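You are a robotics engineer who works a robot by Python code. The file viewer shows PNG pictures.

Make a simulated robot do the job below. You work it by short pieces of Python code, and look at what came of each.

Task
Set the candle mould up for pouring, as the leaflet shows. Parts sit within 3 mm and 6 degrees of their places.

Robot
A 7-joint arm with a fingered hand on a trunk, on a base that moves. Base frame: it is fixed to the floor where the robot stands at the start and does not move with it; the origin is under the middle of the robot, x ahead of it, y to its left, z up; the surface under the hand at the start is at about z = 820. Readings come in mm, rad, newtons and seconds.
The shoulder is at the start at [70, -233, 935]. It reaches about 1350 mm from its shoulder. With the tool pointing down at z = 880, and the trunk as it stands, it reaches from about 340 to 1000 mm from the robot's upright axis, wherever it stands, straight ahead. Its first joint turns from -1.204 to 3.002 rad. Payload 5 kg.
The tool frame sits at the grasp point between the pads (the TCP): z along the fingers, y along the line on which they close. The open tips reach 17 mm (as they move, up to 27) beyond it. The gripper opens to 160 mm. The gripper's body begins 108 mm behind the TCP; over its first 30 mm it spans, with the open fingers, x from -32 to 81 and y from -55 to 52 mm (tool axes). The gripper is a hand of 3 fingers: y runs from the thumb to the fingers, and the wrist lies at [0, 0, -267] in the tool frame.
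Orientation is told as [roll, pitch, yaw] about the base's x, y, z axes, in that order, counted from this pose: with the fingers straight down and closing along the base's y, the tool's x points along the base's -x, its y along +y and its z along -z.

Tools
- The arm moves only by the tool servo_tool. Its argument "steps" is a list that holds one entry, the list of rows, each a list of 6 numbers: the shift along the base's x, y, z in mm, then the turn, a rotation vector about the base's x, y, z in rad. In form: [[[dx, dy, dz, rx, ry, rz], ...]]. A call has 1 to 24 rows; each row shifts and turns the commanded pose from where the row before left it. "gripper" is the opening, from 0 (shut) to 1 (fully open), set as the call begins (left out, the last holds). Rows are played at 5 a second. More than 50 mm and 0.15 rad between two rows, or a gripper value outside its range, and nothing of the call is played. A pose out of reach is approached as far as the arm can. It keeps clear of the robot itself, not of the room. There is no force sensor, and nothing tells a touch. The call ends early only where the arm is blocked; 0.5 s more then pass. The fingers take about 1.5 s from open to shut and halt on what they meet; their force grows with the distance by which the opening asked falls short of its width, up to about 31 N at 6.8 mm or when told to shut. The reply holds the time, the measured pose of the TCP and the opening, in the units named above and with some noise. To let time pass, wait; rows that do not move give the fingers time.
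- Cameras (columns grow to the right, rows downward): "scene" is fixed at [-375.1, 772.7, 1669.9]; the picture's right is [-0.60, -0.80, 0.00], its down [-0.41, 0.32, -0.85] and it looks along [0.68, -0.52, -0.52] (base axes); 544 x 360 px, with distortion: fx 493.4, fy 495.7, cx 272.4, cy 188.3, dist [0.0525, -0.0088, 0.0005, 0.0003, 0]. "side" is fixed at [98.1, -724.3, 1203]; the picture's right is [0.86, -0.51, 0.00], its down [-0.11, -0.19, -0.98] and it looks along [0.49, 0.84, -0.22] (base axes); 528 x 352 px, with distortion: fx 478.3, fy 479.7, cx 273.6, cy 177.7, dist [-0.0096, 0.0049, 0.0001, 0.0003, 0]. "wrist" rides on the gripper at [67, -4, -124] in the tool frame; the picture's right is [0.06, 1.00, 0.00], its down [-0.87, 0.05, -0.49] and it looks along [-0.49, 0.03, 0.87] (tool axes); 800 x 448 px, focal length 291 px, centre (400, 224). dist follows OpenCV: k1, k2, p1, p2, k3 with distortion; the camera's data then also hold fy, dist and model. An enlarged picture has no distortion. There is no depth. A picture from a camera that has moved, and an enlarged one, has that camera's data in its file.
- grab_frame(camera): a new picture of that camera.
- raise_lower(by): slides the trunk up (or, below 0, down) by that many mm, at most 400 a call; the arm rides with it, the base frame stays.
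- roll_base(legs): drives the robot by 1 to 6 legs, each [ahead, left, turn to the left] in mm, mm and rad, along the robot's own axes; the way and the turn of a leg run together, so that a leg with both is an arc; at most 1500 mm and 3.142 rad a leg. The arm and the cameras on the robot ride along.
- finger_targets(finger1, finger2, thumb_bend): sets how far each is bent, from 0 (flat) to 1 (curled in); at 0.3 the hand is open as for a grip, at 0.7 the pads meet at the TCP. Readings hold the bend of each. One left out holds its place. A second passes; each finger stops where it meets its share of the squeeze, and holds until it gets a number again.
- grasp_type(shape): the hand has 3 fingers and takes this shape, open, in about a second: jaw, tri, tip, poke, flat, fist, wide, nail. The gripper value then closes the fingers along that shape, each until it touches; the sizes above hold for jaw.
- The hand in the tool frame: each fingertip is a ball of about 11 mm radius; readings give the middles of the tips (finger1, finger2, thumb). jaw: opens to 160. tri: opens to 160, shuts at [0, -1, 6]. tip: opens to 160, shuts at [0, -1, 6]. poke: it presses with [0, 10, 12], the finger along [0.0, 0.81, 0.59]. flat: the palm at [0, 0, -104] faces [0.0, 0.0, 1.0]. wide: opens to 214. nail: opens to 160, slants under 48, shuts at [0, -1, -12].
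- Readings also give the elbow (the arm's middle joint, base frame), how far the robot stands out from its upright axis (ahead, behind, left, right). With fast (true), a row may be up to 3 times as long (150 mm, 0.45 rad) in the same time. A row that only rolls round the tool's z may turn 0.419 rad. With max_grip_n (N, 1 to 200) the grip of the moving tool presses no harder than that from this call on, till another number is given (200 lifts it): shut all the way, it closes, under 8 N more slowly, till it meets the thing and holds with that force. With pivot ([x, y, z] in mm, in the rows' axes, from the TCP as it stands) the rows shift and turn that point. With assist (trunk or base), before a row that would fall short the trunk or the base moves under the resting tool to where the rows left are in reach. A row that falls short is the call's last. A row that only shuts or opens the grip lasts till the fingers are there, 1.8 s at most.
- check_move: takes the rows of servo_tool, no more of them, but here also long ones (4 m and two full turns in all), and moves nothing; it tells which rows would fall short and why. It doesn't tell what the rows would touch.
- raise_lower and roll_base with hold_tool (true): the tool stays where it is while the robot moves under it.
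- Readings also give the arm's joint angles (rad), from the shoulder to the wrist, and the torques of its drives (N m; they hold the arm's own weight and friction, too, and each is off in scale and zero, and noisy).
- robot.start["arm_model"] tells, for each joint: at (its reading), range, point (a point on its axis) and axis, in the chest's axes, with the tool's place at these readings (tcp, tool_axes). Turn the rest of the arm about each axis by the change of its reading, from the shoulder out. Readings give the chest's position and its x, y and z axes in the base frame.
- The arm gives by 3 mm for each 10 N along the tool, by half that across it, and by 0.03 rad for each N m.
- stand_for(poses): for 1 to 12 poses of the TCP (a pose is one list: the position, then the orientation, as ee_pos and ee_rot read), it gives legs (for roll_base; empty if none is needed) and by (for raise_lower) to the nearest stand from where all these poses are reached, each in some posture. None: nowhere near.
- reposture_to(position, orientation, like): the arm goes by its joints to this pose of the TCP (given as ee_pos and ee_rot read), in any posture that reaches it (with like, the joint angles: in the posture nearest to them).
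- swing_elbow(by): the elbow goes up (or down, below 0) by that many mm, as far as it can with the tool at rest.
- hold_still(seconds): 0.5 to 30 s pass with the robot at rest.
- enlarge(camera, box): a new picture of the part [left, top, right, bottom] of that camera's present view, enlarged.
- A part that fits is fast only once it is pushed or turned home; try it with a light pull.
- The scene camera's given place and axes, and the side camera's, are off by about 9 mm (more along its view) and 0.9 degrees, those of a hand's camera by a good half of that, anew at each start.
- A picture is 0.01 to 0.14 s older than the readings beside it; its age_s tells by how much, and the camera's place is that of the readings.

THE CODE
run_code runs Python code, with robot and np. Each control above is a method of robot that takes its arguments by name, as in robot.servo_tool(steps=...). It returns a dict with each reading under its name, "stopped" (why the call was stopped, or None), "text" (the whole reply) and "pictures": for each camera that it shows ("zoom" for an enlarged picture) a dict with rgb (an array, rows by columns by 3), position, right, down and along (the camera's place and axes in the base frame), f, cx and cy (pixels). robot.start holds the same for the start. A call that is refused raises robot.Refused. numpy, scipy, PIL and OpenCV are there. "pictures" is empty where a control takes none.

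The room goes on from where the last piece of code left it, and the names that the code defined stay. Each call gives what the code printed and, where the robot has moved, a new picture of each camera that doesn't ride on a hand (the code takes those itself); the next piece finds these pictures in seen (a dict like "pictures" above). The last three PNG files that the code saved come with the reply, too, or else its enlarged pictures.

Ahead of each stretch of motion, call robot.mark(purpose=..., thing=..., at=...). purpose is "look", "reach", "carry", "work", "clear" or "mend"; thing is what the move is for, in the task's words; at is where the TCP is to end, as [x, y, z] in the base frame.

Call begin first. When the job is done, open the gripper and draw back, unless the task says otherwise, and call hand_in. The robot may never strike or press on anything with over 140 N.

Request:
begin()

```text
The code runs in /workdir/runs/start0.
time: 0.0
ee_pos: [746.7, 109.5, 1169.3]
ee_rot: [0.0, 0.002, -0.001]
width: 160.0
shape: jaw
bend: [0.3, 0.3, 0.3]
fingertips: [[15.7, 89.5, 6.9], [-14.8, 90.0, 6.8], [0.3, -91.8, 6.5]]
joint angles: [2.714, -0.234, -2.546, 1.108, -1.267, 1.508, 0.935]
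joint torques: [50.03, 14.99, -1.93, -10.94, 0.63, 0.43, 0.32]
elbow: [322.9, -83.8, 1416.4]
trunk travel left (down, up): [-325.0, 615.0]
robot x, y, heading: [-5.4, 0.1, 0.004]
stands out: [802.0, 280.0, 280.0, 317.0]
chest position: [3.2, -2.1, 934.3]
chest axes: [[1.0, 0.0, -0.0037], [0.0, 1.0, 0.0007], [0.0037, -0.0007, 1.0]]
at 0 s; pictures: scene, side
```

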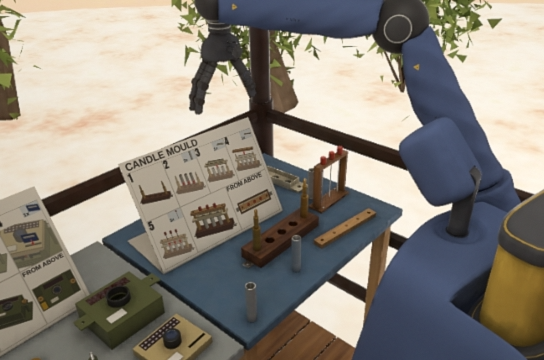

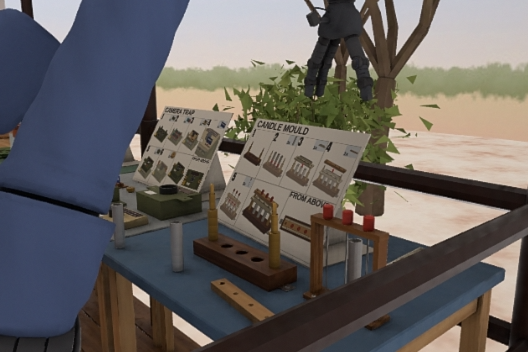

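```python
from PIL import Image
import cv2
def save(p,name):
    Image.fromarray(p['rgb']).save(name)
def zoom(cam,box,name):
    r=robot.enlarge(camera=cam,box=box)
    p=r['pictures']['zoom']; save(p,name); print(name,p['rgb'].shape,{k:v for k,v in p.items() if k!='rgb'})
    return p
print(robot.start.keys())
print(robot.start['arm_model'])
z1=zoom('scene',[110,110,290,280],'a.png')
z2=zoom('side',[210,110,380,270],'b.png')
r=robot.grab_frame(camera='wrist'); w0=r['pictures']['wrist']; save(w0,'c.png'); print({k:v for k,v in w0.items() if k!='rgb'})
```

```text
dict_keys(['stopped', 'text', 'time', 'ee_pos', 'ee_rot', 'width', 'shape', 'bend', 'fingertips', 'joint angles', 'joint torques', 'elbow', 'trunk travel left (down, up)', 'robot x, y, heading', 'stands out', 'chest position', 'chest axes', 'pictures', 'arm_model'])
{'at': [2.71486, -0.233, -2.54609, 1.10811, -1.26711, 1.50779, 0.93619], 'range': [[-1.15192, 2.96706], [-0.40143, 2.56563], [-2.56563, 2.56563], [0.03491, 2.51327], [-1.46608, 1.46608], [-2.00713, 2.00713], [-3.00197, 3.00197]], 'point': [[66.5, -144.6, 0.9], [66.5, -232.6, 0.9], [133.8, -193.6, 150.4], [317.3, -82.0, 481.8], [660.9, 167.6, 513.4], [736.7, 111.8, 508.0], [737.1, 111.7, 453.0]], 'axis': [[0.0, -1.0, 0.0007], [0.9118, -0.0003, -0.4106], [0.3995, 0.2316, 0.887], [-0.59, 0.8055, 0.0554], [0.0443, -0.0362, 0.9984], [0.5928, 0.8053, 0.0029], [0.0064, -0.0011, -1.0]], 'slides': [False, False, False, False, False, False, False], 'tcp': [738.4, 111.5, 241.3], 'tool_axes': [[-1.0, 0.0, -0.0064], [0.0, 1.0, -0.0011], [0.0064, -0.0011, -1.0]]}
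a.png (358, 544, 3) {'position': array([-375.1,  772.7, 1669.9]), 'right': array([-0.6047, -0.7964,  0.    ]), 'down': array([-0.415 ,  0.3151, -0.8535]), 'along': array([ 0.6798, -0.5161, -0.5211]), 'f': 1046.8, 'cx': 424.6, 'cy': 165.1, 'age_s': 0.077}
b.png (354, 528, 3) {'position': array([  98.1, -724.3, 1203. ]), 'right': array([ 0.8623, -0.5063,  0.    ]), 'down': array([-0.1092, -0.1859, -0.9765]), 'along': array([ 0.4944,  0.842 , -0.2156]), 'f': 1061.2, 'cx': 216.4, 'cy': 149.7, 'age_s': 0.052}
{'position': array([ 681.3,  105.8, 1295.1]), 'right': array([-0.0614,  0.9982,  0.    ]), 'down': array([0.8706, 0.0535, 0.489 ]), 'along': array([ 0.488 ,  0.03  , -0.8723]), 'f': 290.8, 'cx': 400.0, 'cy': 224.0, 'age_s': 0.034}
at 0 s; pictures: a.png, b.png, c.png
```

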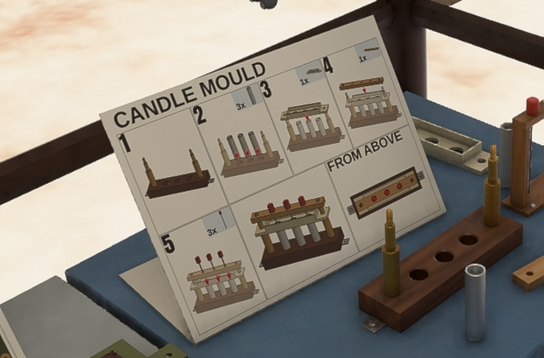

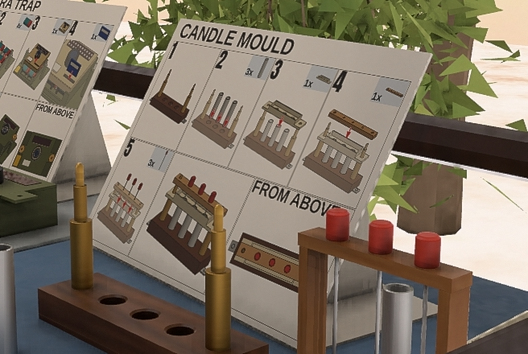

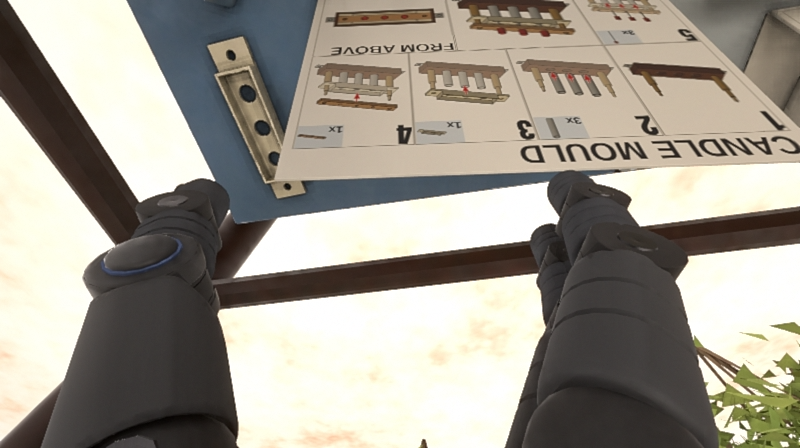

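```python
z1=zoom('scene',[145,140,235,200],'a.png')
z2=zoom('scene',[195,125,285,185],'b.png')
z3=zoom('scene',[140,195,230,260],'c.png')
```

```text
a.png (358, 544, 3) {'position': array([-375.1,  772.7, 1669.9]), 'right': array([-0.6047, -0.7964,  0.    ]), 'down': array([-0.415 ,  0.3151, -0.8535]), 'along': array([ 0.6798, -0.5161, -0.5211]), 'f': 2962.2, 'cx': 765.2, 'cy': 288.2, 'age_s': 0.077}
b.png (358, 544, 3) {'position': array([-375.1,  772.7, 1669.9]), 'right': array([-0.6047, -0.7964,  0.    ]), 'down': array([-0.415 ,  0.3151, -0.8535]), 'along': array([ 0.6798, -0.5161, -0.5211]), 'f': 2962.2, 'cx': 466.1, 'cy': 377.8, 'age_s': 0.077}
c.png (358, 544, 3) {'position': array([-375.1,  772.7, 1669.9]), 'right': array([-0.6047, -0.7964,  0.    ]), 'down': array([-0.415 ,  0.3151, -0.8535]), 'along': array([ 0.6798, -0.5161, -0.5211]), 'f': 2733.1, 'cx': 754.8, 'cy': -36.6, 'age_s': 0.077}
at 0 s; pictures: a.png, b.png, c.png
```

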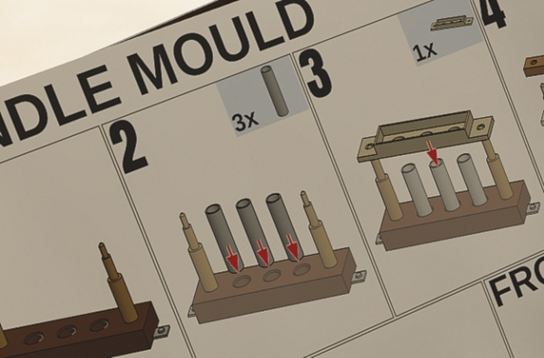

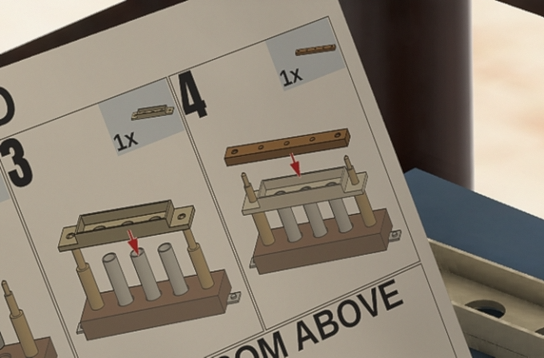

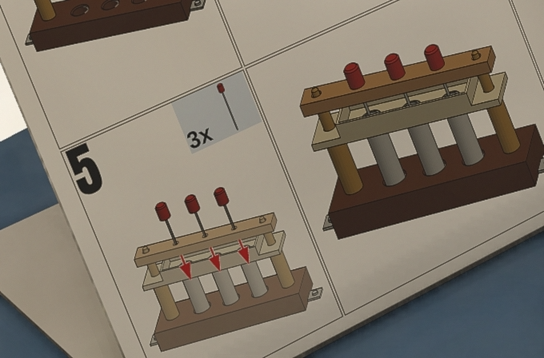

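```python
def zoomr(cam,box,name):
    p=zoom(cam,box,name); Image.fromarray(p['rgb'][::-1,::-1]).save(name); return p
zw1=zoomr('wrist',[290,0,530,150],'a.png')
zw2=zoomr('wrist',[480,0,760,150],'b.png')
zw3=zoom('wrist',[130,20,350,210],'c.png')
```

```text
a.png (448, 800, 3) {'position': array([ 681.3,  105.8, 1295.1]), 'right': array([-0.0614,  0.9982,  0.    ]), 'down': array([0.8706, 0.0535, 0.489 ]), 'along': array([ 0.488 ,  0.03  , -0.8723]), 'f': 868.4, 'cx': 370.1, 'cy': 669.0, 'age_s': 0.034}
b.png (448, 800, 3) {'position': array([ 681.3,  105.8, 1295.1]), 'right': array([-0.0614,  0.9982,  0.    ]), 'down': array([0.8706, 0.0535, 0.489 ]), 'along': array([ 0.488 ,  0.03  , -0.8723]), 'f': 830.8, 'cx': -228.6, 'cy': 640.0, 'age_s': 0.034}
c.png (448, 800, 3) {'position': array([ 681.3,  105.8, 1295.1]), 'right': array([-0.0614,  0.9982,  0.    ]), 'down': array([0.8706, 0.0535, 0.489 ]), 'along': array([ 0.488 ,  0.03  , -0.8723]), 'f': 685.6, 'cx': 777.3, 'cy': 481.0, 'age_s': 0.034}
at 0 s; pictures: a.png, b.png, c.png
```

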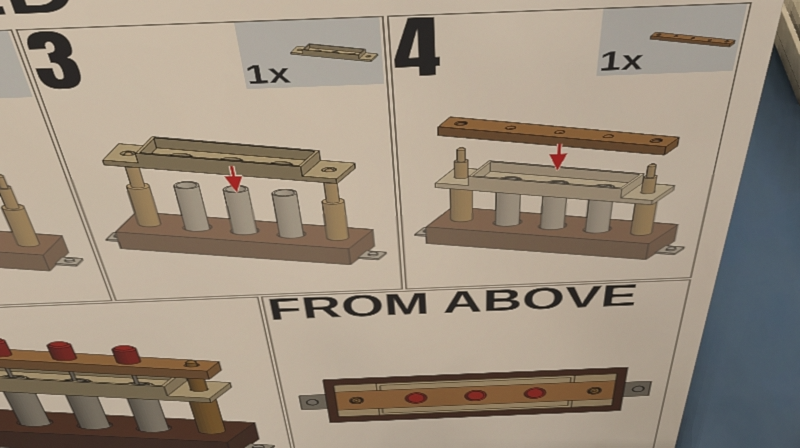

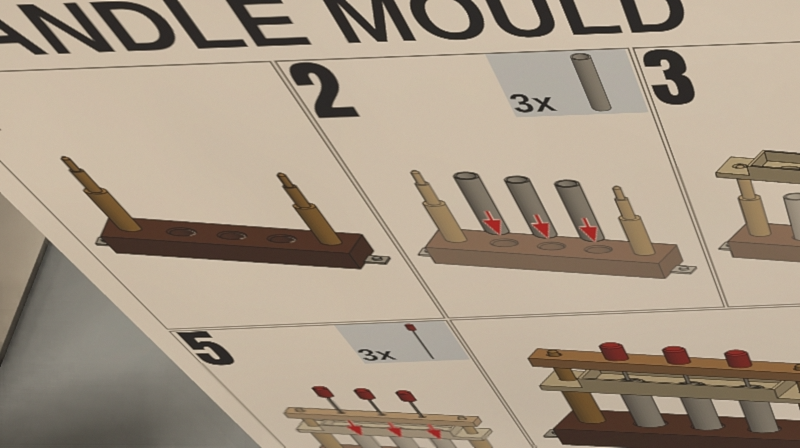

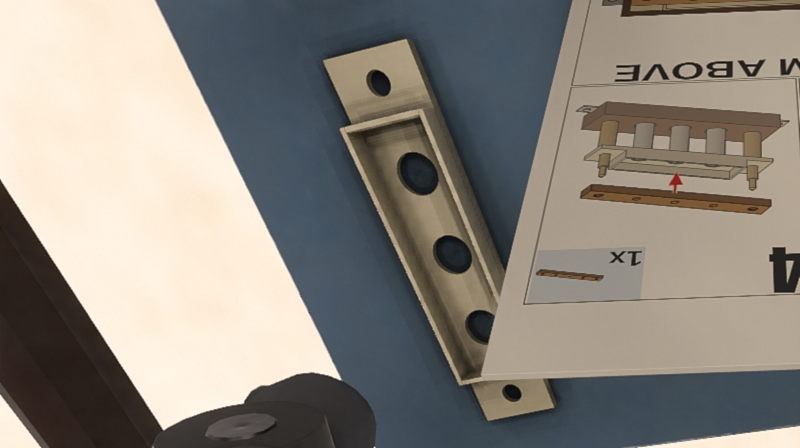

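```python
s1=zoom('scene',[230,190,350,280],'a.png')
s2=zoom('scene',[260,135,390,225],'b.png')
s3=zoom('scene',[215,240,335,330],'c.png')
```

```text
a.png (358, 544, 3) {'position': array([-375.1,  772.7, 1669.9]), 'right': array([-0.6047, -0.7964,  0.    ]), 'down': array([-0.415 ,  0.3151, -0.8535]), 'along': array([ 0.6798, -0.5161, -0.5211]), 'f': 1978.4, 'cx': 201.5, 'cy': -6.8, 'age_s': 0.077}
b.png (358, 544, 3) {'position': array([-375.1,  772.7, 1669.9]), 'right': array([-0.6047, -0.7964,  0.    ]), 'down': array([-0.415 ,  0.3151, -0.8535]), 'along': array([ 0.6798, -0.5161, -0.5211]), 'f': 1974.7, 'cx': 62.1, 'cy': 212.1, 'age_s': 0.077}
c.png (358, 544, 3) {'position': array([-375.1,  772.7, 1669.9]), 'right': array([-0.6047, -0.7964,  0.    ]), 'down': array([-0.415 ,  0.3151, -0.8535]), 'along': array([ 0.6798, -0.5161, -0.5211]), 'f': 1985.8, 'cx': 261.5, 'cy': -206.8, 'age_s': 0.077}
at 0 s; pictures: a.png, b.png, c.png
```

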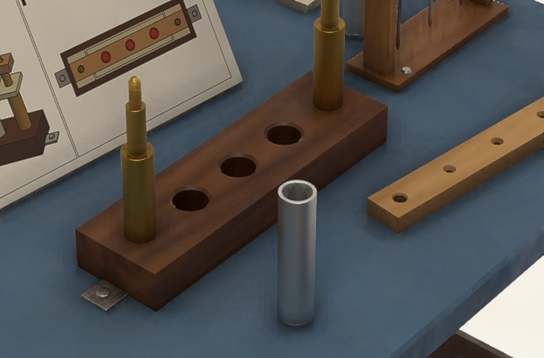

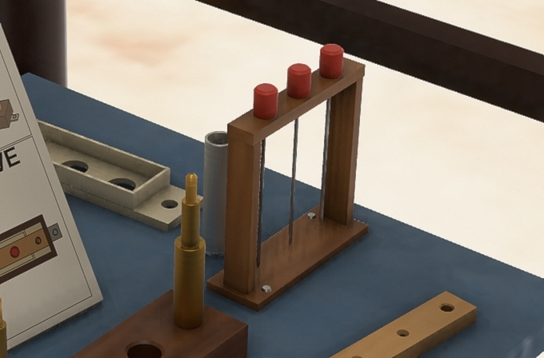

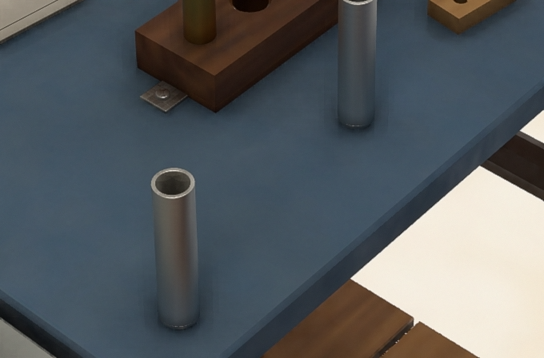

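```python
d1=zoom('side',[165,175,315,295],'a.png')
d2=zoom('side',[280,190,430,340],'b.png')
d3=zoom('side',[95,180,215,280],'c.png')
```

```text
a.png (354, 528, 3) {'position': array([  98.1, -724.3, 1203. ]), 'right': array([ 0.8623, -0.5063,  0.    ]), 'down': array([-0.1092, -0.1859, -0.9765]), 'along': array([ 0.4944,  0.842 , -0.2156]), 'f': 1414.2, 'cx': 363.4, 'cy': 7.9, 'age_s': 0.052}
b.png (354, 528, 3) {'position': array([  98.1, -724.3, 1203. ]), 'right': array([ 0.8623, -0.5063,  0.    ]), 'down': array([-0.1092, -0.1859, -0.9765]), 'along': array([ 0.4944,  0.842 , -0.2156]), 'f': 1130.7, 'cx': 71.3, 'cy': -29.1, 'age_s': 0.052}
c.png (354, 528, 3) {'position': array([  98.1, -724.3, 1203. ]), 'right': array([ 0.8623, -0.5063,  0.    ]), 'down': array([-0.1092, -0.1859, -0.9765]), 'along': array([ 0.4944,  0.842 , -0.2156]), 'f': 1695.6, 'cx': 684.9, 'cy': -8.1, 'age_s': 0.052}
at 0 s; pictures: a.png, b.png, c.png
```

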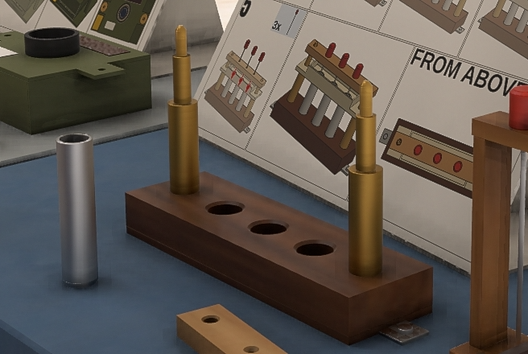

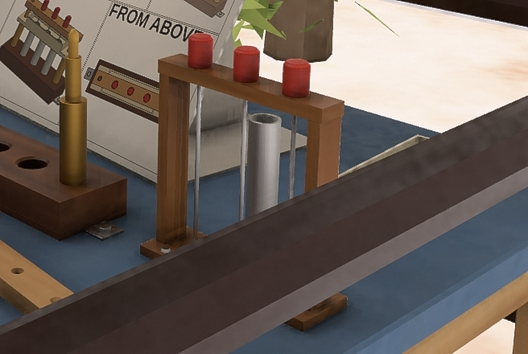

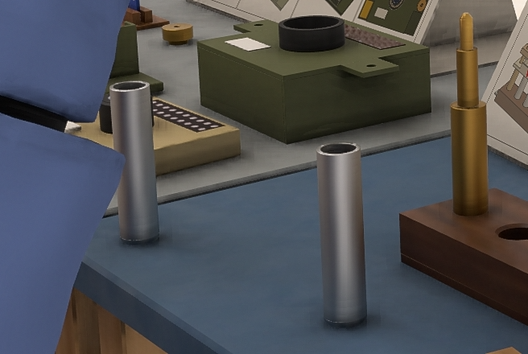

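```python
np.set_printoptions(precision=1,suppress=True,linewidth=160)
def ray(p,u,v):
    d=p['along']+p['right']*(u-p['cx'])/p['f']+p['down']*(v-p['cy'])/p['f']
    return np.array(p['position'],float),d/np.linalg.norm(d)
def tri(*obs):
    A=np.zeros((3,3));b=np.zeros(3);rs=[ray(*o) for o in obs]
    for o,d in rs:
        M=np.eye(3)-np.outer(d,d);A+=M;b+=M@o
    X=np.linalg.solve(A,b)
    return X,np.array([np.linalg.norm(np.cross(X-o,d)) for o,d in rs])
def onz(p,u,v,z):
    o,d=ray(p,u,v);return o+d*(z-o[2])/d[2]
def proj(p,X):
    q=np.array(X,float)-p['position'];return np.array([p['cx']+p['f']*(q@p['right'])/(q@p['along']),p['cy']+p['f']*(q@p['down'])/(q@p['along'])])
for n,a,b in [('postL tip',(s1,135,76),(d1,181,25)),('postR tip',(s2,192,173),(d1,367,81)),
 ('h1',(s1,190,199),(d1,225,208)),('h2',(s1,238,165),(d1,268,228)),('h3',(s1,284,133),(d1,315,249)),
 ('tubeB top',(s1,297,191),(d1,74,139)),('tubeA top',(s3,173,182),(d3,130,86)),('tubeC top',(s2,218,138),(d2,264,118)),
 ('w1',(s2,265,88),(d2,200,37)),('w2',(s2,299,68),(d2,246,49)),('w3',(s2,332,48),(d2,296,62)),
 ('bar hole',(s1,400,198),(d1,211,319)),('corner',(s1,156,274),(d1,125,193)),('cornerbot',(s1,156,310),(d1,127,232)),('c2',(s1,388,106),(d1,349,297)),('c2b',(s1,388,140),(d1,349,344))]:
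    print(n,*tri(a,b))
print('tray',tri((s2,170,203),(zw3,378,83)))
print(onz(zw3,378,83,826),onz(zw3,512,392,826))
for u,v in [(277,179),(800,160)]: print(ray(w0,u,v))
print('leaf corner',tri((w0,277,179),(d0:=z2,432,53)))
```

```text
postL tip [478.1 178.1 975.4] [1.1 1.1]
postR tip [515.8 -17.3 976.8] [0.1 0.1]
h1 [486.1 129.7 852.3] [2.1 2.1]
h2 [495.5  80.6 852.7] [1.4 1.4]
h3 [504.9  31.6 853.2] [1.2 1.2]
tubeB top [379.  126.2 921.4] [1.6 1.6]
tubeA top [310.7 315.  919.8] [3. 3.]
tubeC top [ 610.8 -127.1  924.1] [1. 1.]
w1 [ 556.  -121.4  991.8] [1.6 1.6]
w2 [ 563.3 -162.1  992.5] [1.7 1.7]
w3 [ 570.7 -203.1  993.4] [2. 2.]
bar hole [416.2   0.8 836.5] [2.5 2.5]
corner [436.9 194.4 851.9] [2.5 2.5]
cornerbot [437.3 194.8 821.8] [2.6 2.6]
c2 [484.1 -48.3 855. ] [1.6 1.6]
c2b [483.2 -49.2 825.3] [1.9 1.9]
tray (array([ 686.5, -138.4,  822.9]), array([6.1, 6.1]))
[ 688.8 -130.5  826. ] [881.2 -76.3 826. ]
(array([ 681.3,  105.8, 1295.1]), array([ 0.3, -0.4, -0.9]))
(array([ 681.3,  105.8, 1295.1]), array([ 0.1,  0.8, -0.6]))
leaf corner (array([785.4, -47.4, 997.8]), array([30.9, 30.9]))
at 0 s; pictures: none, as the robot has not moved
```

```python
h1=zoom('scene',[160,20,300,125],'a.png')
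h2=zoom('side',[270,0,420,110],'b.png')
h3=zoom('scene',[320,190,410,260],'c.png')
print('leaf TR',tri((w0,277,179),(z2,432,53)))
zz=robot.enlarge(camera='scene',box=[110,110,290,280])['pictures']['zoom']
zs=robot.enlarge(camera='side',box=[210,110,380,270])['pictures']['zoom']
print('leaf TR',tri((w0,277,179),(zs,432,53),(zz,374,15)))
print('leaf TL',tri((zs,183,22),(zz,100,113)))
print('leaf BR',onz(zz,445,212,823),'BL',onz(zz,194,345,823),onz(zz,120,275,823))
for i in range(4):
    r=robot.grab_frame(camera='wrist'); print(r.keys() if i==0 else '', r.get('ee_pos'),r.get('ee_rot'),r['pictures']['wrist']['position'],r.get('time'))
```

```text
a.png (358, 544, 3) {'position': array([-375.1,  772.7, 1669.9]), 'right': array([-0.6, -0.8,  0. ]), 'down': array([-0.4,  0.3, -0.9]), 'along': array([ 0.7, -0.5, -0.5]), 'f': 1703.5, 'cx': 417.7, 'cy': 575.1, 'age_s': 0.077}
b.png (354, 528, 3) {'position': array([  98.1, -724.3, 1203. ]), 'right': array([ 0.9, -0.5,  0. ]), 'down': array([-0.1, -0.2, -1. ]), 'along': array([ 0.5,  0.8, -0.2]), 'f': 1540.4, 'cx': 33.6, 'cy': 571.5, 'age_s': 0.052}
c.png (358, 544, 3) {'position': array([-375.1,  772.7, 1669.9]), 'right': array([-0.6, -0.8,  0. ]), 'down': array([-0.4,  0.3, -0.9]), 'along': array([ 0.7, -0.5, -0.5]), 'f': 2543.0, 'cx': -203.6, 'cy': -8.7, 'age_s': 0.077}
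leaf TR (array([785.4, -47.4, 997.8]), array([30.9, 30.9]))
leaf TR (array([ 761. ,    9.8, 1081.2]), array([8.2, 2.7, 8.3]))
leaf TL (array([ 723.4,  420.3, 1076.5]), array([1.2, 1.2]))
leaf BR [608.2 -10.9 823. ] BL [565.5 409.3 823. ] [751.2 424.2 823. ]
dict_keys(['stopped', 'text', 'taken', 'pictures']) None None [ 681.3  105.8 1295.1] None
 None None [ 681.3  105.8 1295.1] None
 None None [ 681.3  105.8 1295.1] None
 None None [ 681.3  105.8 1295.1] None
at 0 s; pictures: a.png, b.png, c.png
```

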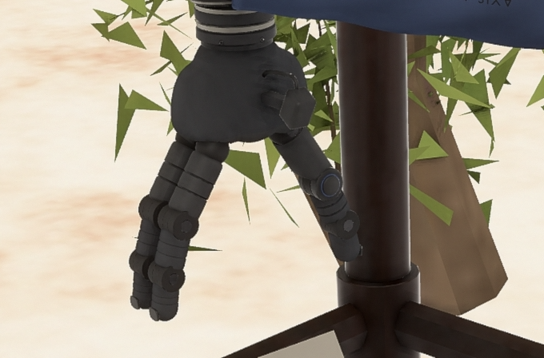

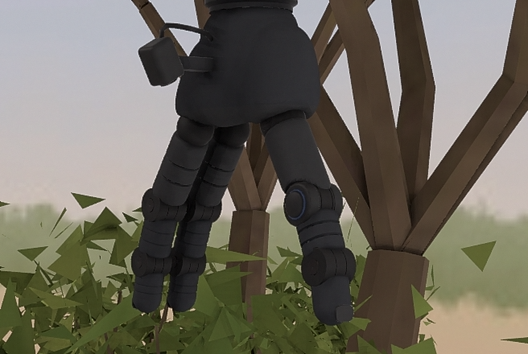

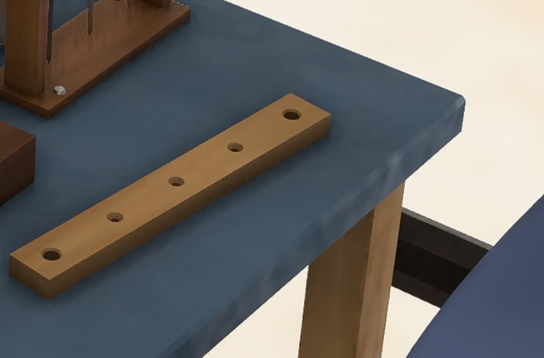

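```python
from scipy.spatial.transform import Rotation as Rot, Slerp
from scipy.interpolate import PchipInterpolator, CubicSpline
R0=np.diag([-1.,1,-1])
def Rtool(rpy): return Rot.from_euler('xyz',rpy).as_matrix()@R0
cmd={'p':np.array(robot.start['ee_pos'],float),'R':Rot.from_euler('xyz',[0,0,0])}
cmd['R']=Rot.from_euler('xyz',robot.start['ee_rot'])
last=robot.start
def bez(pts,rad):
    # polyline with rounded corners
    pts=[np.array(p,float) for p in pts]; out=[pts[0]]
    for i in range(1,len(pts)-1):
        a,b,c=pts[i-1],pts[i],pts[i+1]
        r=rad[i-1] if hasattr(rad,'__len__') else rad
        la,lc=np.linalg.norm(a-b),np.linalg.norm(c-b)
        ra=min(r,la*(0.5 if i>1 else 1));rc=min(r,lc*(0.5 if i<len(pts)-2 else 1))
        p0=b+(a-b)/la*ra;p2=b+(c-b)/lc*rc
        for t in np.linspace(0,1,20): out.append((1-t)**2*p0+2*t*(1-t)*b+t*t*p2)
    out.append(pts[-1]); out=np.array(out)
    s=np.r_[0,np.cumsum(np.linalg.norm(np.diff(out,axis=0),axis=1))]
    return out,s
def plan(way,rpy=None,vmax=42,wmax=0.135,rad=40,turn=(0,1),n=None):
    P,s=bez([cmd['p']]+list(way),rad); L=s[-1]
    Ra=cmd['R']; Rb=Ra if rpy is None else (rpy if isinstance(rpy,Rot) else Rot.from_euler('xyz',rpy))
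    rv=(Rb*Ra.inv()).as_rotvec()
    def prof(t,a=0.25):
        t=np.clip(t,0,1); v=1/(1-a)
        return np.where(t<a,v*t*t/(2*a),np.where(t>1-a,1-v*(1-t)**2/(2*a),v*(t-a/2)))
    for N in ([n] if n else range(1,80)):
        t=np.linspace(0,1,N+1); u=prof(t)
        Q=np.c_[[np.interp(u*L,s,P[:,k]) for k in range(3)]].T
        w=prof((t-turn[0])/(turn[1]-turn[0]),0.15)
        rows=np.c_[np.diff(Q,axis=0),np.diff(w)[:,None]*rv]
        if np.linalg.norm(rows[:,:3],axis=1).max()<=vmax and np.linalg.norm(rows[:,3:],axis=1).max()<=wmax: break
    return rows,Q,Rb
def show(r):
    print('t',r['time'],'pos',r['ee_pos'],'rot',r['ee_rot'],'w',r['width'],'stopped',r['stopped'])
    print(' tips',r['fingertips'],'bend',r['bend']); print(' q',r['joint angles'],'tau',r['joint torques'],'elbow',r['elbow'])
    print(' cmd',cmd['p'],np.round(cmd['R'].as_euler('xyz'),4).tolist())
def play(rows,**kw):
    global last
    rows=np.array(rows,float)
    for i in range(0,len(rows),24):
        part=rows[i:i+24]
        r=robot.servo_tool(steps=[part.tolist()],**kw); last=r
        for x in part:
            cmd['p']=cmd['p']+x[:3]; cmd['R']=Rot.from_rotvec(x[3:])*cmd['R']
        if r['stopped']: print('STOPPED',r['text']); break
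    show(r); return r
def go(way,rpy=None,gripper=None,max_grip_n=None,**kw):
    rows,Q,Rb=plan(way,rpy,**kw); k={}
    if gripper is not None:k['gripper']=gripper
    if max_grip_n is not None:k['max_grip_n']=max_grip_n
    print('rows',len(rows)); return play(rows,**k)
def chk(poses):
    p=cmd['p'];R=cmd['R'];rows=[]
    for q,yaw in poses:
        Rb=Rot.from_euler('z',yaw,degrees=True); rows.append(list(np.array(q)-p)+list((Rb*R.inv()).as_rotvec())); p=np.array(q,float);R=Rb
    print(robot.check_move(steps=[[[float(v) for v in x] for x in rows]])['text'])
chk([((625,-105,1085),10),((611,-127,910),10),((611,-127,1090),10),((505,32,1090),-79),((505,32,915),-79),((505,32,1020),-79),((379,126,1020),-79),((379,126,910),-79),((379,126,1020),-79),((311,315,1000),-79),((311,315,910),-79),((486,130,1050),-79),((785,-103,1050),15),((785,-103,845),15),((785,-103,1050),15),((495,80,1050),-79),((430,-100,1000),-79),((430,-100,840),-79),((495,80,1150),-79)])
```

```text
would fall short: row 5, 6, 7, 8, 9, 10, 11, 12, 16, 17, 18, 19 (row 5: joint 5, 7 at its end (1 is at the shoulder); short by 113.0 mm and 0.0 rad; another posture of the arm reaches the last pose; with assist the robot looks for a place from which the rows are in reach)
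fingertips at the last pose, as now bent (base frame): [[580.0, 113.0, 1145.0], [585.0, 84.0, 1145.0], [404.0, 63.0, 1147.0]]
at 0 s; pictures: scene, side
```

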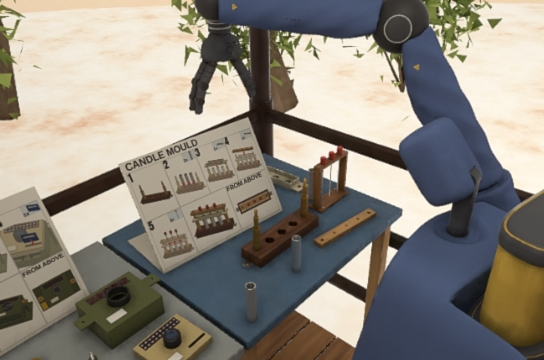

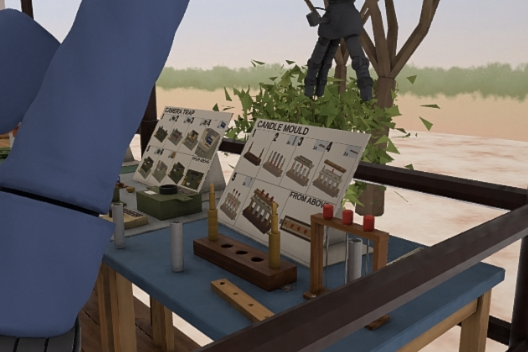

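```python
Y=101
chk([((625,-105,1085),10),((611,-127,910),10),((611,-127,1090),10),((505,32,1090),Y),((505,32,915),Y),((505,32,1020),Y),((379,126,1020),Y),((379,126,910),Y),((379,126,1020),Y),((311,315,1000),Y),((311,315,910),Y),((486,130,1050),Y),((785,-103,1050),15),((785,-103,845),15),((785,-103,1050),15),((495,80,1050),Y),((430,-100,1000),Y),((430,-100,840),Y),((495,80,1150),Y)])
am=robot.start['arm_model']
def fk(q,chest=None):
    T=np.eye(4); pts=[]
    for i in range(7):
        a=np.array(am['axis'][i]);a=a/np.linalg.norm(a);p=np.array(am['point'][i])
        pts.append((T@np.r_[p,1])[:3])
        R=Rot.from_rotvec(a*(q[i]-am['at'][i])).as_matrix();M=np.eye(4);M[:3,:3]=R;M[:3,3]=p-R@p;T=T@M
    return (T@np.r_[am['tcp'],1])[:3],T[:3,:3]@np.array(am['tool_axes']).T,np.array(pts)
print(fk(am['at']))
```

```text
every row is in reach
fingertips at the last pose, as now bent (base frame): [[409.0, 49.0, 1145.0], [403.0, 79.0, 1145.0], [584.0, 99.0, 1147.0]]
(array([738.4, 111.5, 241.3]), array([[-1.,  0.,  0.],
       [ 0.,  1., -0.],
       [-0., -0., -1.]]), array([[  66.5, -144.6,    0.9],
       [  66.5, -232.6,    0.9],
       [ 133.8, -193.6,  150.4],
       [ 317.3,  -82. ,  481.8],
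       [ 660.9,  167.6,  513.4],
       [ 736.7,  111.8,  508. ],
       [ 737.1,  111.7,  453. ]]))
at 0 s; pictures: scene, side
```

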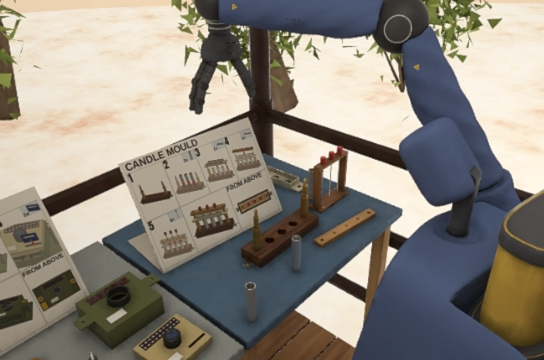

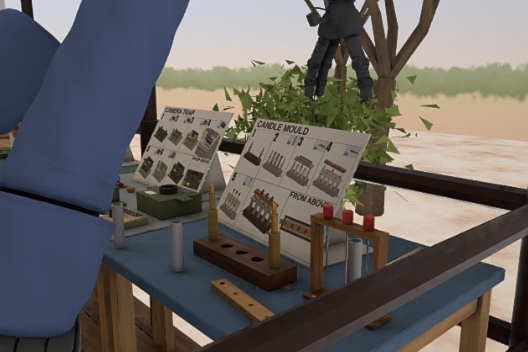

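```python
D=np.pi/180
robot.mark(purpose='reach',thing='tube',at=[611,-127,912])
r=go([(620,-118,1075)],rpy=[0,0,10*D],gripper=0.36)
views={}
def snap(name,cam='wrist'):
    r=robot.grab_frame(camera=cam); p=r['pictures'][cam]; views[name]=dict(p=p,r=last); return p
w1=snap('w1'); save(w1,'a.png'); print({k:v for k,v in w1.items() if k!='rgb'})
```

```text
rows 9
t 3.0 pos [617.8, -116.7, 1077.2] rot [-0.002, 0.002, 0.169] w 56.9 stopped None
 tips [[15.6, 39.5, 6.6], [-14.9, 38.8, 6.6], [-0.3, -41.4, 4.8]] bend [0.56, 0.56, 0.56]
 q [2.808, 0.372, -2.262, 1.824, -1.239, 1.044, 1.04] tau [39.87, -0.27, 4.89, -9.26, 0.6, 0.24, 0.26] elbow [267.3, -411.8, 1430.5]
 cmd [ 620. -118. 1075.] [0.0, 0.0, 0.1745]
{'position': array([ 553.3, -131.7, 1202.6]), 'right': array([-0.2,  1. , -0. ]), 'down': array([0.8, 0.2, 0.5]), 'along': array([ 0.5,  0.1, -0.9]), 'f': 290.8, 'cx': 400.0, 'cy': 224.0, 'age_s': 0.026}
at 3 s; pictures: scene, side, a.png
```

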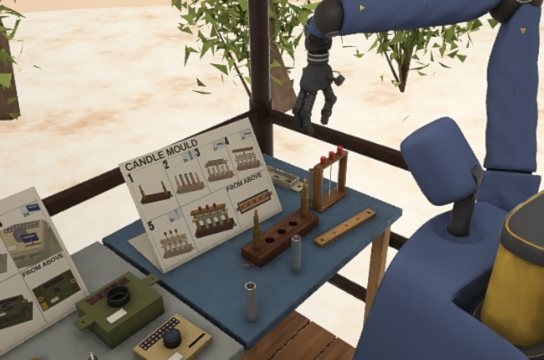

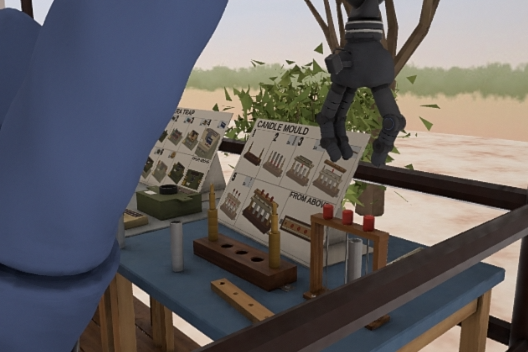

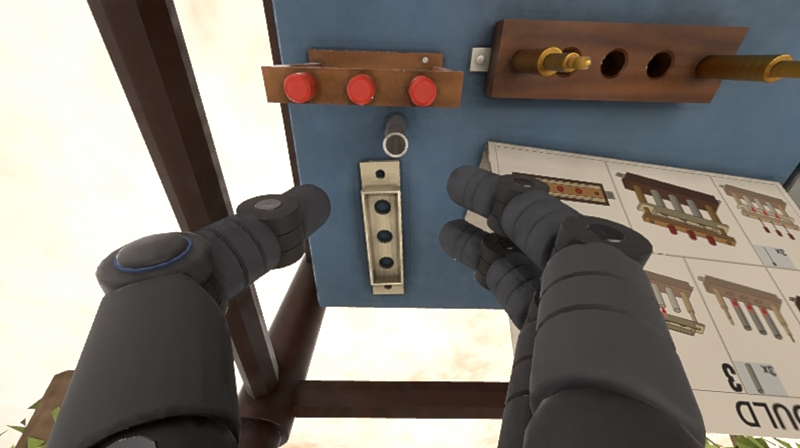

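```python
np.set_printoptions(precision=2,suppress=True,linewidth=160)
def zm(cam,box):
    return robot.enlarge(camera=cam,box=[float(b) for b in box])['pictures']['zoom']
a1=zm('wrist',[260,45,470,165]); save(a1,'a.png')
a2=zm('wrist',[460,0,800,130]); save(a2,'b.png')
a3=zm('wrist',[270,150,520,300]); save(a3,'c.png')
for a in (a1,a2,a3): print({k:(v.tolist() if hasattr(v,'tolist') else v) for k,v in a.items() if k!='rgb'})
print(last['text'])
```

```text
{'position': [553.3, -131.7, 1202.6], 'right': [-0.2312, 0.9729, -0.0038], 'down': [0.8476, 0.2034, 0.4901], 'along': [0.4776, 0.11, -0.8717], 'f': 1085.5, 'cx': 530.7, 'cy': 668.3, 'age_s': 0.026}
{'position': [553.3, -131.7, 1202.6], 'right': [-0.2312, 0.9729, -0.0038], 'down': [0.8476, 0.2034, 0.4901], 'along': [0.4776, 0.11, -0.8717], 'f': 684.2, 'cx': -141.2, 'cy': 527.1, 'age_s': 0.026}
{'position': [553.3, -131.7, 1202.6], 'right': [-0.2312, 0.9729, -0.0038], 'down': [0.8476, 0.2034, 0.4901], 'along': [0.4776, 0.11, -0.8717], 'f': 868.4, 'cx': 414.9, 'cy': 221.0, 'age_s': 0.026}
time: 3.0
ee_pos: [617.8, -116.7, 1077.2]
ee_rot: [-0.002, 0.002, 0.169]
width: 56.9
shape: jaw
bend: [0.56, 0.56, 0.56]
fingertips: [[15.6, 39.5, 6.6], [-14.9, 38.8, 6.6], [-0.3, -41.4, 4.8]]
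joint angles: [2.808, 0.372, -2.262, 1.824, -1.239, 1.044, 1.04]
joint torques: [39.87, -0.27, 4.89, -9.26, 0.6, 0.24, 0.26]
elbow: [267.3, -411.8, 1430.5]
joints allow a turn about the tool's z of: [1.92, -4.189]
trunk travel left (down, up): [-325.0, 615.0]
robot x, y, heading: [-5.4, 0.1, 0.004]
stands out: [680.0, 280.0, 280.0, 507.0]
chest position: [2.5, -2.0, 935.6]
chest axes: [[1.0, 0.0, -0.003], [0.0, 1.0, 0.0029], [0.003, -0.0029, 1.0]]
at 3 s; pictures: a.png, b.png, c.png
```

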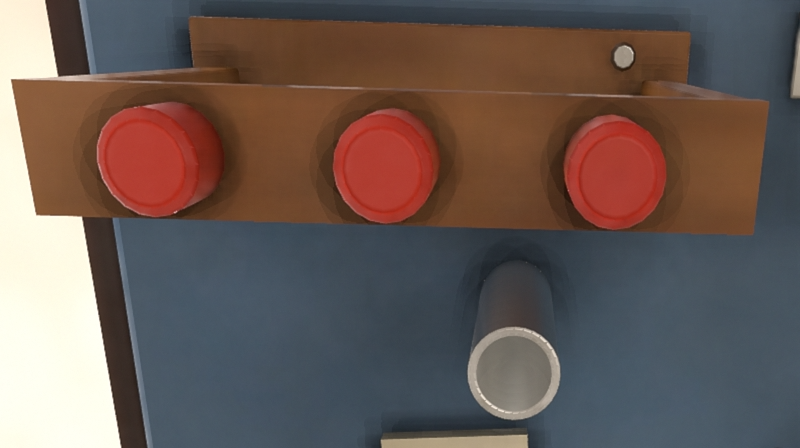

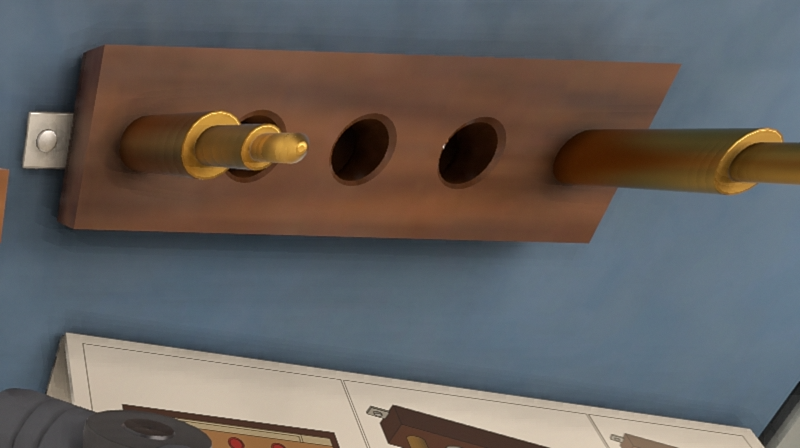

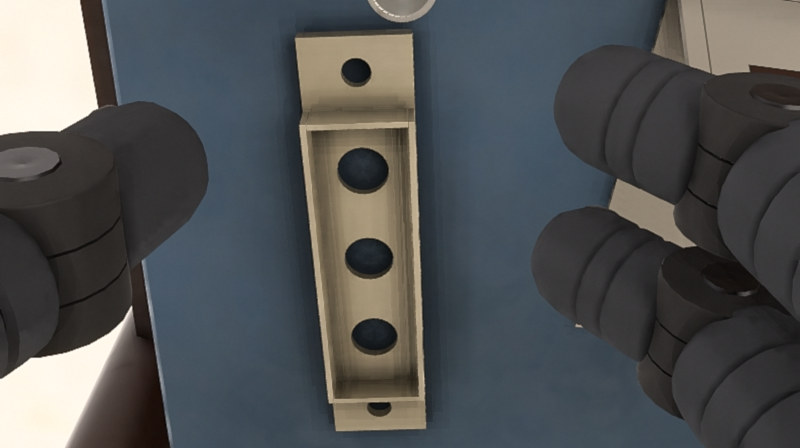

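```python
from scipy.optimize import least_squares
from scipy.ndimage import map_coordinates, gaussian_filter
def camT(p):
    R=np.c_[p['right'],p['down'],p['along']].astype(float); U,_,Vt=np.linalg.svd(R); T=np.eye(4);T[:3,:3]=U@Vt;T[:3,3]=p['position'];return T
def eeT(r):
    T=np.eye(4);T[:3,:3]=Rtool(r['ee_rot']);T[:3,3]=r['ee_pos'];return T
def se(x):
    T=np.eye(4);T[:3,:3]=Rot.from_rotvec(x[3:]).as_matrix();T[:3,3]=x[:3];return T
views['w0']=dict(p=w0,r=robot.start)
def Mgiven():
    Ms=[np.linalg.inv(eeT(v['r']))@camT(v['p']) for v in views.values()]
    M=np.eye(4);M[:3,3]=np.mean([m[:3,3] for m in Ms],0);M[:3,:3]=Rot.from_matrix([m[:3,:3] for m in Ms]).mean().as_matrix();return M,Ms
MG,Ms=Mgiven(); print([m[:3,3] for m in Ms])
def kind(p):
    q=np.array(p['position'])
    return 'scene' if q[0]<-300 else ('side' if q[1]<-700 else 'wrist')
corr={'scene':np.zeros(6),'side':np.zeros(6),'wrist':np.zeros(6)}
vcorr={}
def vkey(p): return tuple(np.round(np.r_[p['position'],p['right']],4))
def CT(p):
    return camT(p)@se(corr[kind(p)])@se(vcorr.get(vkey(p),np.zeros(6)))
def C(p):
    T=CT(p); q=dict(p); q.update(position=T[:3,3],right=T[:3,0],down=T[:3,1],along=T[:3,2]); return q
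def toolT(p): return camT(p)@np.linalg.inv(MG)
def lite(p): return {k:v for k,v in p.items() if k!='rgb'}
OBS=[]; TOBS=[]; PTS={}
def ob(name,p,u,v,s=1.5): OBS.append((name,lite(p),u,v,s))
extra=[]
def BA(verbose=True,sv=(0.3,0.0007)):
    names=sorted({o[0] for o in OBS})
    for n in names:
        if n not in PTS:
            oo=[(C(o[1]),o[2],o[3]) for o in OBS if o[0]==n]
            PTS[n]=tri(*oo)[0] if len({vkey(o[0]) for o in oo})>1 else onz(*oo[0],850)
    vk=sorted({vkey(o[1]) for o in OBS if kind(o[1])=='wrist'})
    Ts=[camT(o[1]) for o in OBS]; ks=[kind(o[1]) for o in OBS]; vi=[vk.index(vkey(o[1])) if k=='wrist' else -1 for o,k in zip(OBS,ks)]; ni=[names.index(o[0]) for o in OBS]
    x0=np.r_[corr['scene'],corr['side'],corr['wrist'],np.ravel([vcorr.get(k,np.zeros(6)) for k in vk]),np.ravel([PTS[n] for n in names])]
    nv=len(vk); Ts=np.array(Ts); ki=np.array([{'scene':0,'side':1,'wrist':2}[k] for k in ks]); vi=np.array(vi)
    UV=np.array([[o[2]-o[1]['cx'],o[3]-o[1]['cy']] for o in OBS]);F=np.array([o[1]['f'] for o in OBS]);S=np.array([o[4] for o in OBS])
    def f(x):
        cs=np.array([se(x[6*i:6*i+6]) for i in range(3)]); vs=np.array([se(x[18+6*i:24+6*i]) for i in range(nv)]+[np.eye(4)]); P=x[18+6*nv:].reshape(-1,3)
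        T=Ts@cs[ki]@vs[vi]; q=np.einsum('nji,nj->ni',T[:,:3,:3],P[ni]-T[:,:3,3])
        res=[((q[:,:2]/q[:,2:]*F[:,None]-UV)/S[:,None]).ravel()]
        Mi=np.linalg.inv(MG@cs[2])
        for X,p,u,v,s in TOBS:
            q=(Mi@np.r_[X,1])[:3]; res.append((q[:2]/q[2]*p['f']-[u-p['cx'],v-p['cy']])/s)
        res+= [x[0:3]/9,x[3:6]/0.012,x[6:9]/9,x[9:12]/0.012,x[12:15]/4,x[15:18]/0.008,(x[18:18+6*nv].reshape(-1,6)/np.repeat(sv,3)).ravel()]
        PP=dict(zip(names,P))
        for e in extra: res.append(np.atleast_1d(e(PP)))
        return np.concatenate(res)
    s=least_squares(f,x0,loss='soft_l1',f_scale=1.5,x_scale='jac'); x=s.x
    for i,k in enumerate(['scene','side','wrist']): corr[k]=x[6*i:6*i+6]
    for i,k in enumerate(vk): vcorr[k]=x[18+6*i:24+6*i]
    for n,P in zip(names,x[18+6*nv:].reshape(-1,3)): PTS[n]=P
    r=f(x); sd=np.sqrt(np.diag(np.linalg.inv(s.jac.T@s.jac)))
    if verbose:
        for i,k in enumerate(['scene','side','wrist']): print(k,corr[k][:3],corr[k][3:]*1000,'sd',sd[6*i:6*i+3],sd[6*i+3:6*i+6]*1000)
        for n in names: print(n,PTS[n],end='; ')
        print()
        print('rms',np.sqrt(np.mean(r[:2*len(OBS)]**2)),'tips',r[2*len(OBS):2*len(OBS)+2*len(TOBS)])
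        for i,o in enumerate(OBS):
            if np.abs(r[2*i:2*i+2]).max()>2: print(' big',i,o[0],ks[i],r[2*i:2*i+2])
for n,l in {
 'pL':[(s1,135,76),(d1,181,25)],
 'pR':[(s2,192,173),(d1,367,81),(a2,305,147,3)],
 'h1':[(s1,190,199),(d1,225,208),(a2,473,153)],'h2':[(s1,238,165),(d1,268,228),(a2,364,150)],'h3':[(s1,284,133),(d1,315,249)],
 'tB':[(s1,297,191),(d1,74,139),(d3,339,149)],'tA':[(s3,173,182),(d3,130,86)],'tC':[(s2,218,138),(d2,264,118),(a1,514,374)],
 'w1':[(s2,265,88),(d2,200,37),(a1,615,176,2)],'w2':[(s2,299,68),(d2,246,49),(a1,381,169,2)],'w3':[(s2,332,48),(d2,296,62),(a1,143,163,2)],
 'bh1':[(s1,400,198),(d1,211,319),(h3,52,254)],
 'c_nl':[(s1,156,274),(d1,125,193),(a2,682,64)],'c_nr':[(s1,388,106),(d1,349,297),(a2,104,45)],'c_fl':[(s1,76,232),(a2,590,242)],'c_fr':[(d1,433,266),(a2,76,229)],
 'tr0':[(s2,170,203),(zw3,378,83),(a3,356,72)],'tr1':[(zw3,418,173),(a3,363,170),(s2,122,183)],'tr2':[(zw3,453,254),(a3,369,258),(s2,75,166)],
 'trc0':[(zw3,323,60),(a3,295,38)],'trc1':[(zw3,410,39),(a3,413,34)],'trc2':[(zw3,487,421),(a3,336,431)],'trc3':[(zw3,554,407),(a3,426,428)],
 'rk0':[(a1,768,101),(s2,251,136),(d2,158,59)],'rk1':[(a1,13,80),(s2,365,65),(d2,319,110)],'rk2':[(a1,36,214),(d2,344,101)],
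 'scr':[(a1,624,56),(s2,266,289),(d2,165,248)],
 }.items():
    for o in l: ob(n,*o)
BA()
```

```text
[array([  66.35,   -4.19, -125.26]), array([  65.65,   -3.77, -125.67])]
scene [-0.7  -0.41  1.36] [ -1.24 -11.28   3.67] sd [6.62 7.15 7.62] [5.13 4.22 5.62]
side [ 4.25 -4.94 -9.81] [-2.36 -1.63 -4.45] sd [5.69 6.08 5.83] [6.42 6.04 5.65]
wrist [2.29 0.06 1.37] [-4.31  1.98  2.24] sd [3.54 3.39 3.72] [6.12 4.58 3.15]
bh1 [425.89  12.68 831.76]; c_fl [514.59 222.67 847.02]; c_fr [566.29 -21.11 849.87]; c_nl [445.32 206.84 848.56]; c_nr [496.19 -36.71 849.72]; h1 [495.29 141.98 848.79]; h2 [505.5   93.07 848.94]; h3 [515.88  43.67 848.83]; pL [485.52 190.78 974.55]; pR [526.02  -4.18 974.98]; rk0 [551.06 -83.32 966.94]; rk1 [ 580.54 -223.92  967.45]; rk2 [ 603.83 -219.43  967.59]; scr [ 548.16 -102.08  826.96]; tA [314.83 327.13 919.03]; tB [385.87 138.85 919.29]; tC [ 625.09 -117.01  919.78]; tr0 [ 690.97 -124.56  827.59]; tr1 [ 738.61 -111.34  827.78]; tr2 [786.91 -98.36 826.98]; trc0 [ 681.35 -153.65  828.73]; trc1 [ 668.23 -103.09  825.89]; trc2 [906.59 -93.05 826.91]; trc3 [893.18 -42.85 825.76]; w1 [ 568.85 -110.33  988.99]; w2 [ 577.31 -151.27  989.3 ]; w3 [ 585.99 -192.49  989.77]; 
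rms 0.32130678653408085 tips []
at 3 s; pictures: none, as the robot has not moved
```

```python
f1=zm('wrist',[420,155,560,275]); f2=zm('wrist',[250,165,390,245])
def overlay(p,curves=(),pts=(),name='a.png',scale=1):
    im=np.ascontiguousarray(p['rgb']).copy()
    if scale!=1: im=cv2.resize(im,None,fx=scale,fy=scale,interpolation=cv2.INTER_CUBIC)
    for c in curves:
        for u,v in c:
            if np.isfinite(u) and abs(u)<5000 and abs(v)<5000: cv2.circle(im,(int(round(u*scale)),int(round(v*scale))),0,(0,255,0),-1)
    for u,v in pts:
        if abs(u)<5000 and abs(v)<5000: cv2.drawMarker(im,(int(round(u*scale)),int(round(v*scale))),(255,0,255),cv2.MARKER_CROSS,9,1)
    if name: Image.fromarray(im).save(name)
    return im
def sphere_sil(p,X,r,n=120):
    o=np.array(p['position']);d=X-o;L=np.linalg.norm(d);d/=L;a=np.cross(d,[0,0,1.]);a/=np.linalg.norm(a);b=np.cross(d,a)
    th=np.arcsin(r/L);return [proj(p,o+d*np.cos(th)+np.sin(th)*(a*np.cos(t)+b*np.sin(t))) for t in np.linspace(0,2*np.pi,n)]
def tipsW(p,r): 
    T=toolT(p); return [(T@np.r_[t,1])[:3] for t in r['fingertips']]
for p,n in ((f1,'a.png'),(f2,'b.png')):
    overlay(p,[sphere_sil(C(p),X,11) for X in tipsW(p,last)],[proj(C(p),X) for X in tipsW(p,last)],n)
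```

```text
at 3 s; pictures: a.png, b.png
```

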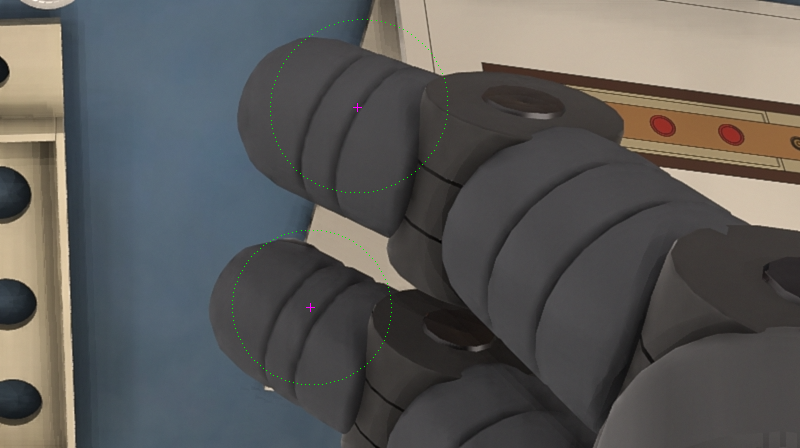

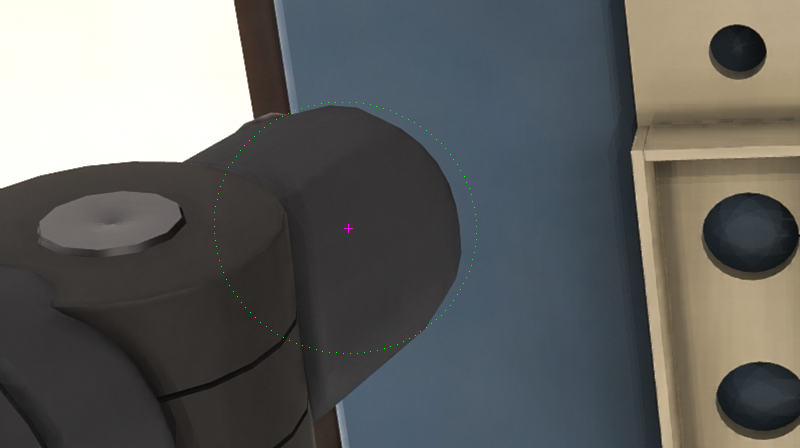

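```python
TOBS[:]=[(np.array([15,39.2,6.5]),lite(f1),321,119,6),(np.array([-15,39.2,6.5]),lite(f1),285,312,6),(np.array([0,-41,5.2]),lite(f2),333,232,9)]
BA()
g1=zm('side',[315,110,403,169]); g2=zm('scene',[270,90,360,150])
for p,n in ((g1,'a.png'),(g2,'b.png')):
    overlay(p,[sphere_sil(C(p),X,11,60) for X in tipsW(w1,last)],[proj(C(p),X) for X in tipsW(w1,last)],n,scale=1.5)
overlay(f1,[sphere_sil(C(f1),X,11) for X in tipsW(f1,last)],[proj(C(f1),X) for X in tipsW(f1,last)],'c.png');
```

```text
scene [-0.99 -0.77 -1.95] [ -1.48 -11.18   3.55] sd [5.97 7.02 7.14] [4.71 4.17 5.06]
side [ 1.23 -6.76 -9.31] [-1.66 -2.41 -4.19] sd [4.88 5.78 5.04] [6.21 5.81 5.38]
wrist [ 5.6  -0.43 -2.01] [-3.38  1.17  2.14] sd [0.87 0.95 1.66] [5.63 4.5  2.7 ]
bh1 [423.05  15.12 834.24]; c_fl [511.69 224.97 849.52]; c_fr [563.33 -18.67 852.36]; c_nl [442.43 209.2  851.11]; c_nr [493.22 -34.24 852.21]; h1 [492.36 144.38 851.32]; h2 [502.56  95.5  851.46]; h3 [512.94  46.12 851.33]; pL [482.54 193.18 977.05]; pR [523.12  -1.62 977.38]; rk0 [548.15 -80.73 969.29]; rk1 [ 577.65 -221.59  969.74]; rk2 [ 600.96 -217.07  969.92]; scr [545.16 -99.65 829.43]; tA [311.88 329.46 921.69]; tB [383.   141.26 921.79]; tC [ 622.21 -114.53  922.11]; tr0 [ 688.15 -122.19  829.73]; tr1 [ 735.86 -108.98  829.86]; tr2 [784.22 -96.   829.02]; trc0 [ 678.52 -151.33  830.84]; trc1 [ 665.39 -100.7   827.94]; trc2 [904.18 -90.71 828.72]; trc3 [890.77 -40.42 827.51]; w1 [ 565.97 -107.76  991.29]; w2 [ 574.45 -148.77  991.56]; w3 [ 583.14 -190.08  992.04]; 
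rms 0.32654435616840344 tips [ 0.36  0.07  0.18 -0.15 -0.36  0.02]
at 3 s; pictures: a.png, b.png, c.png
```

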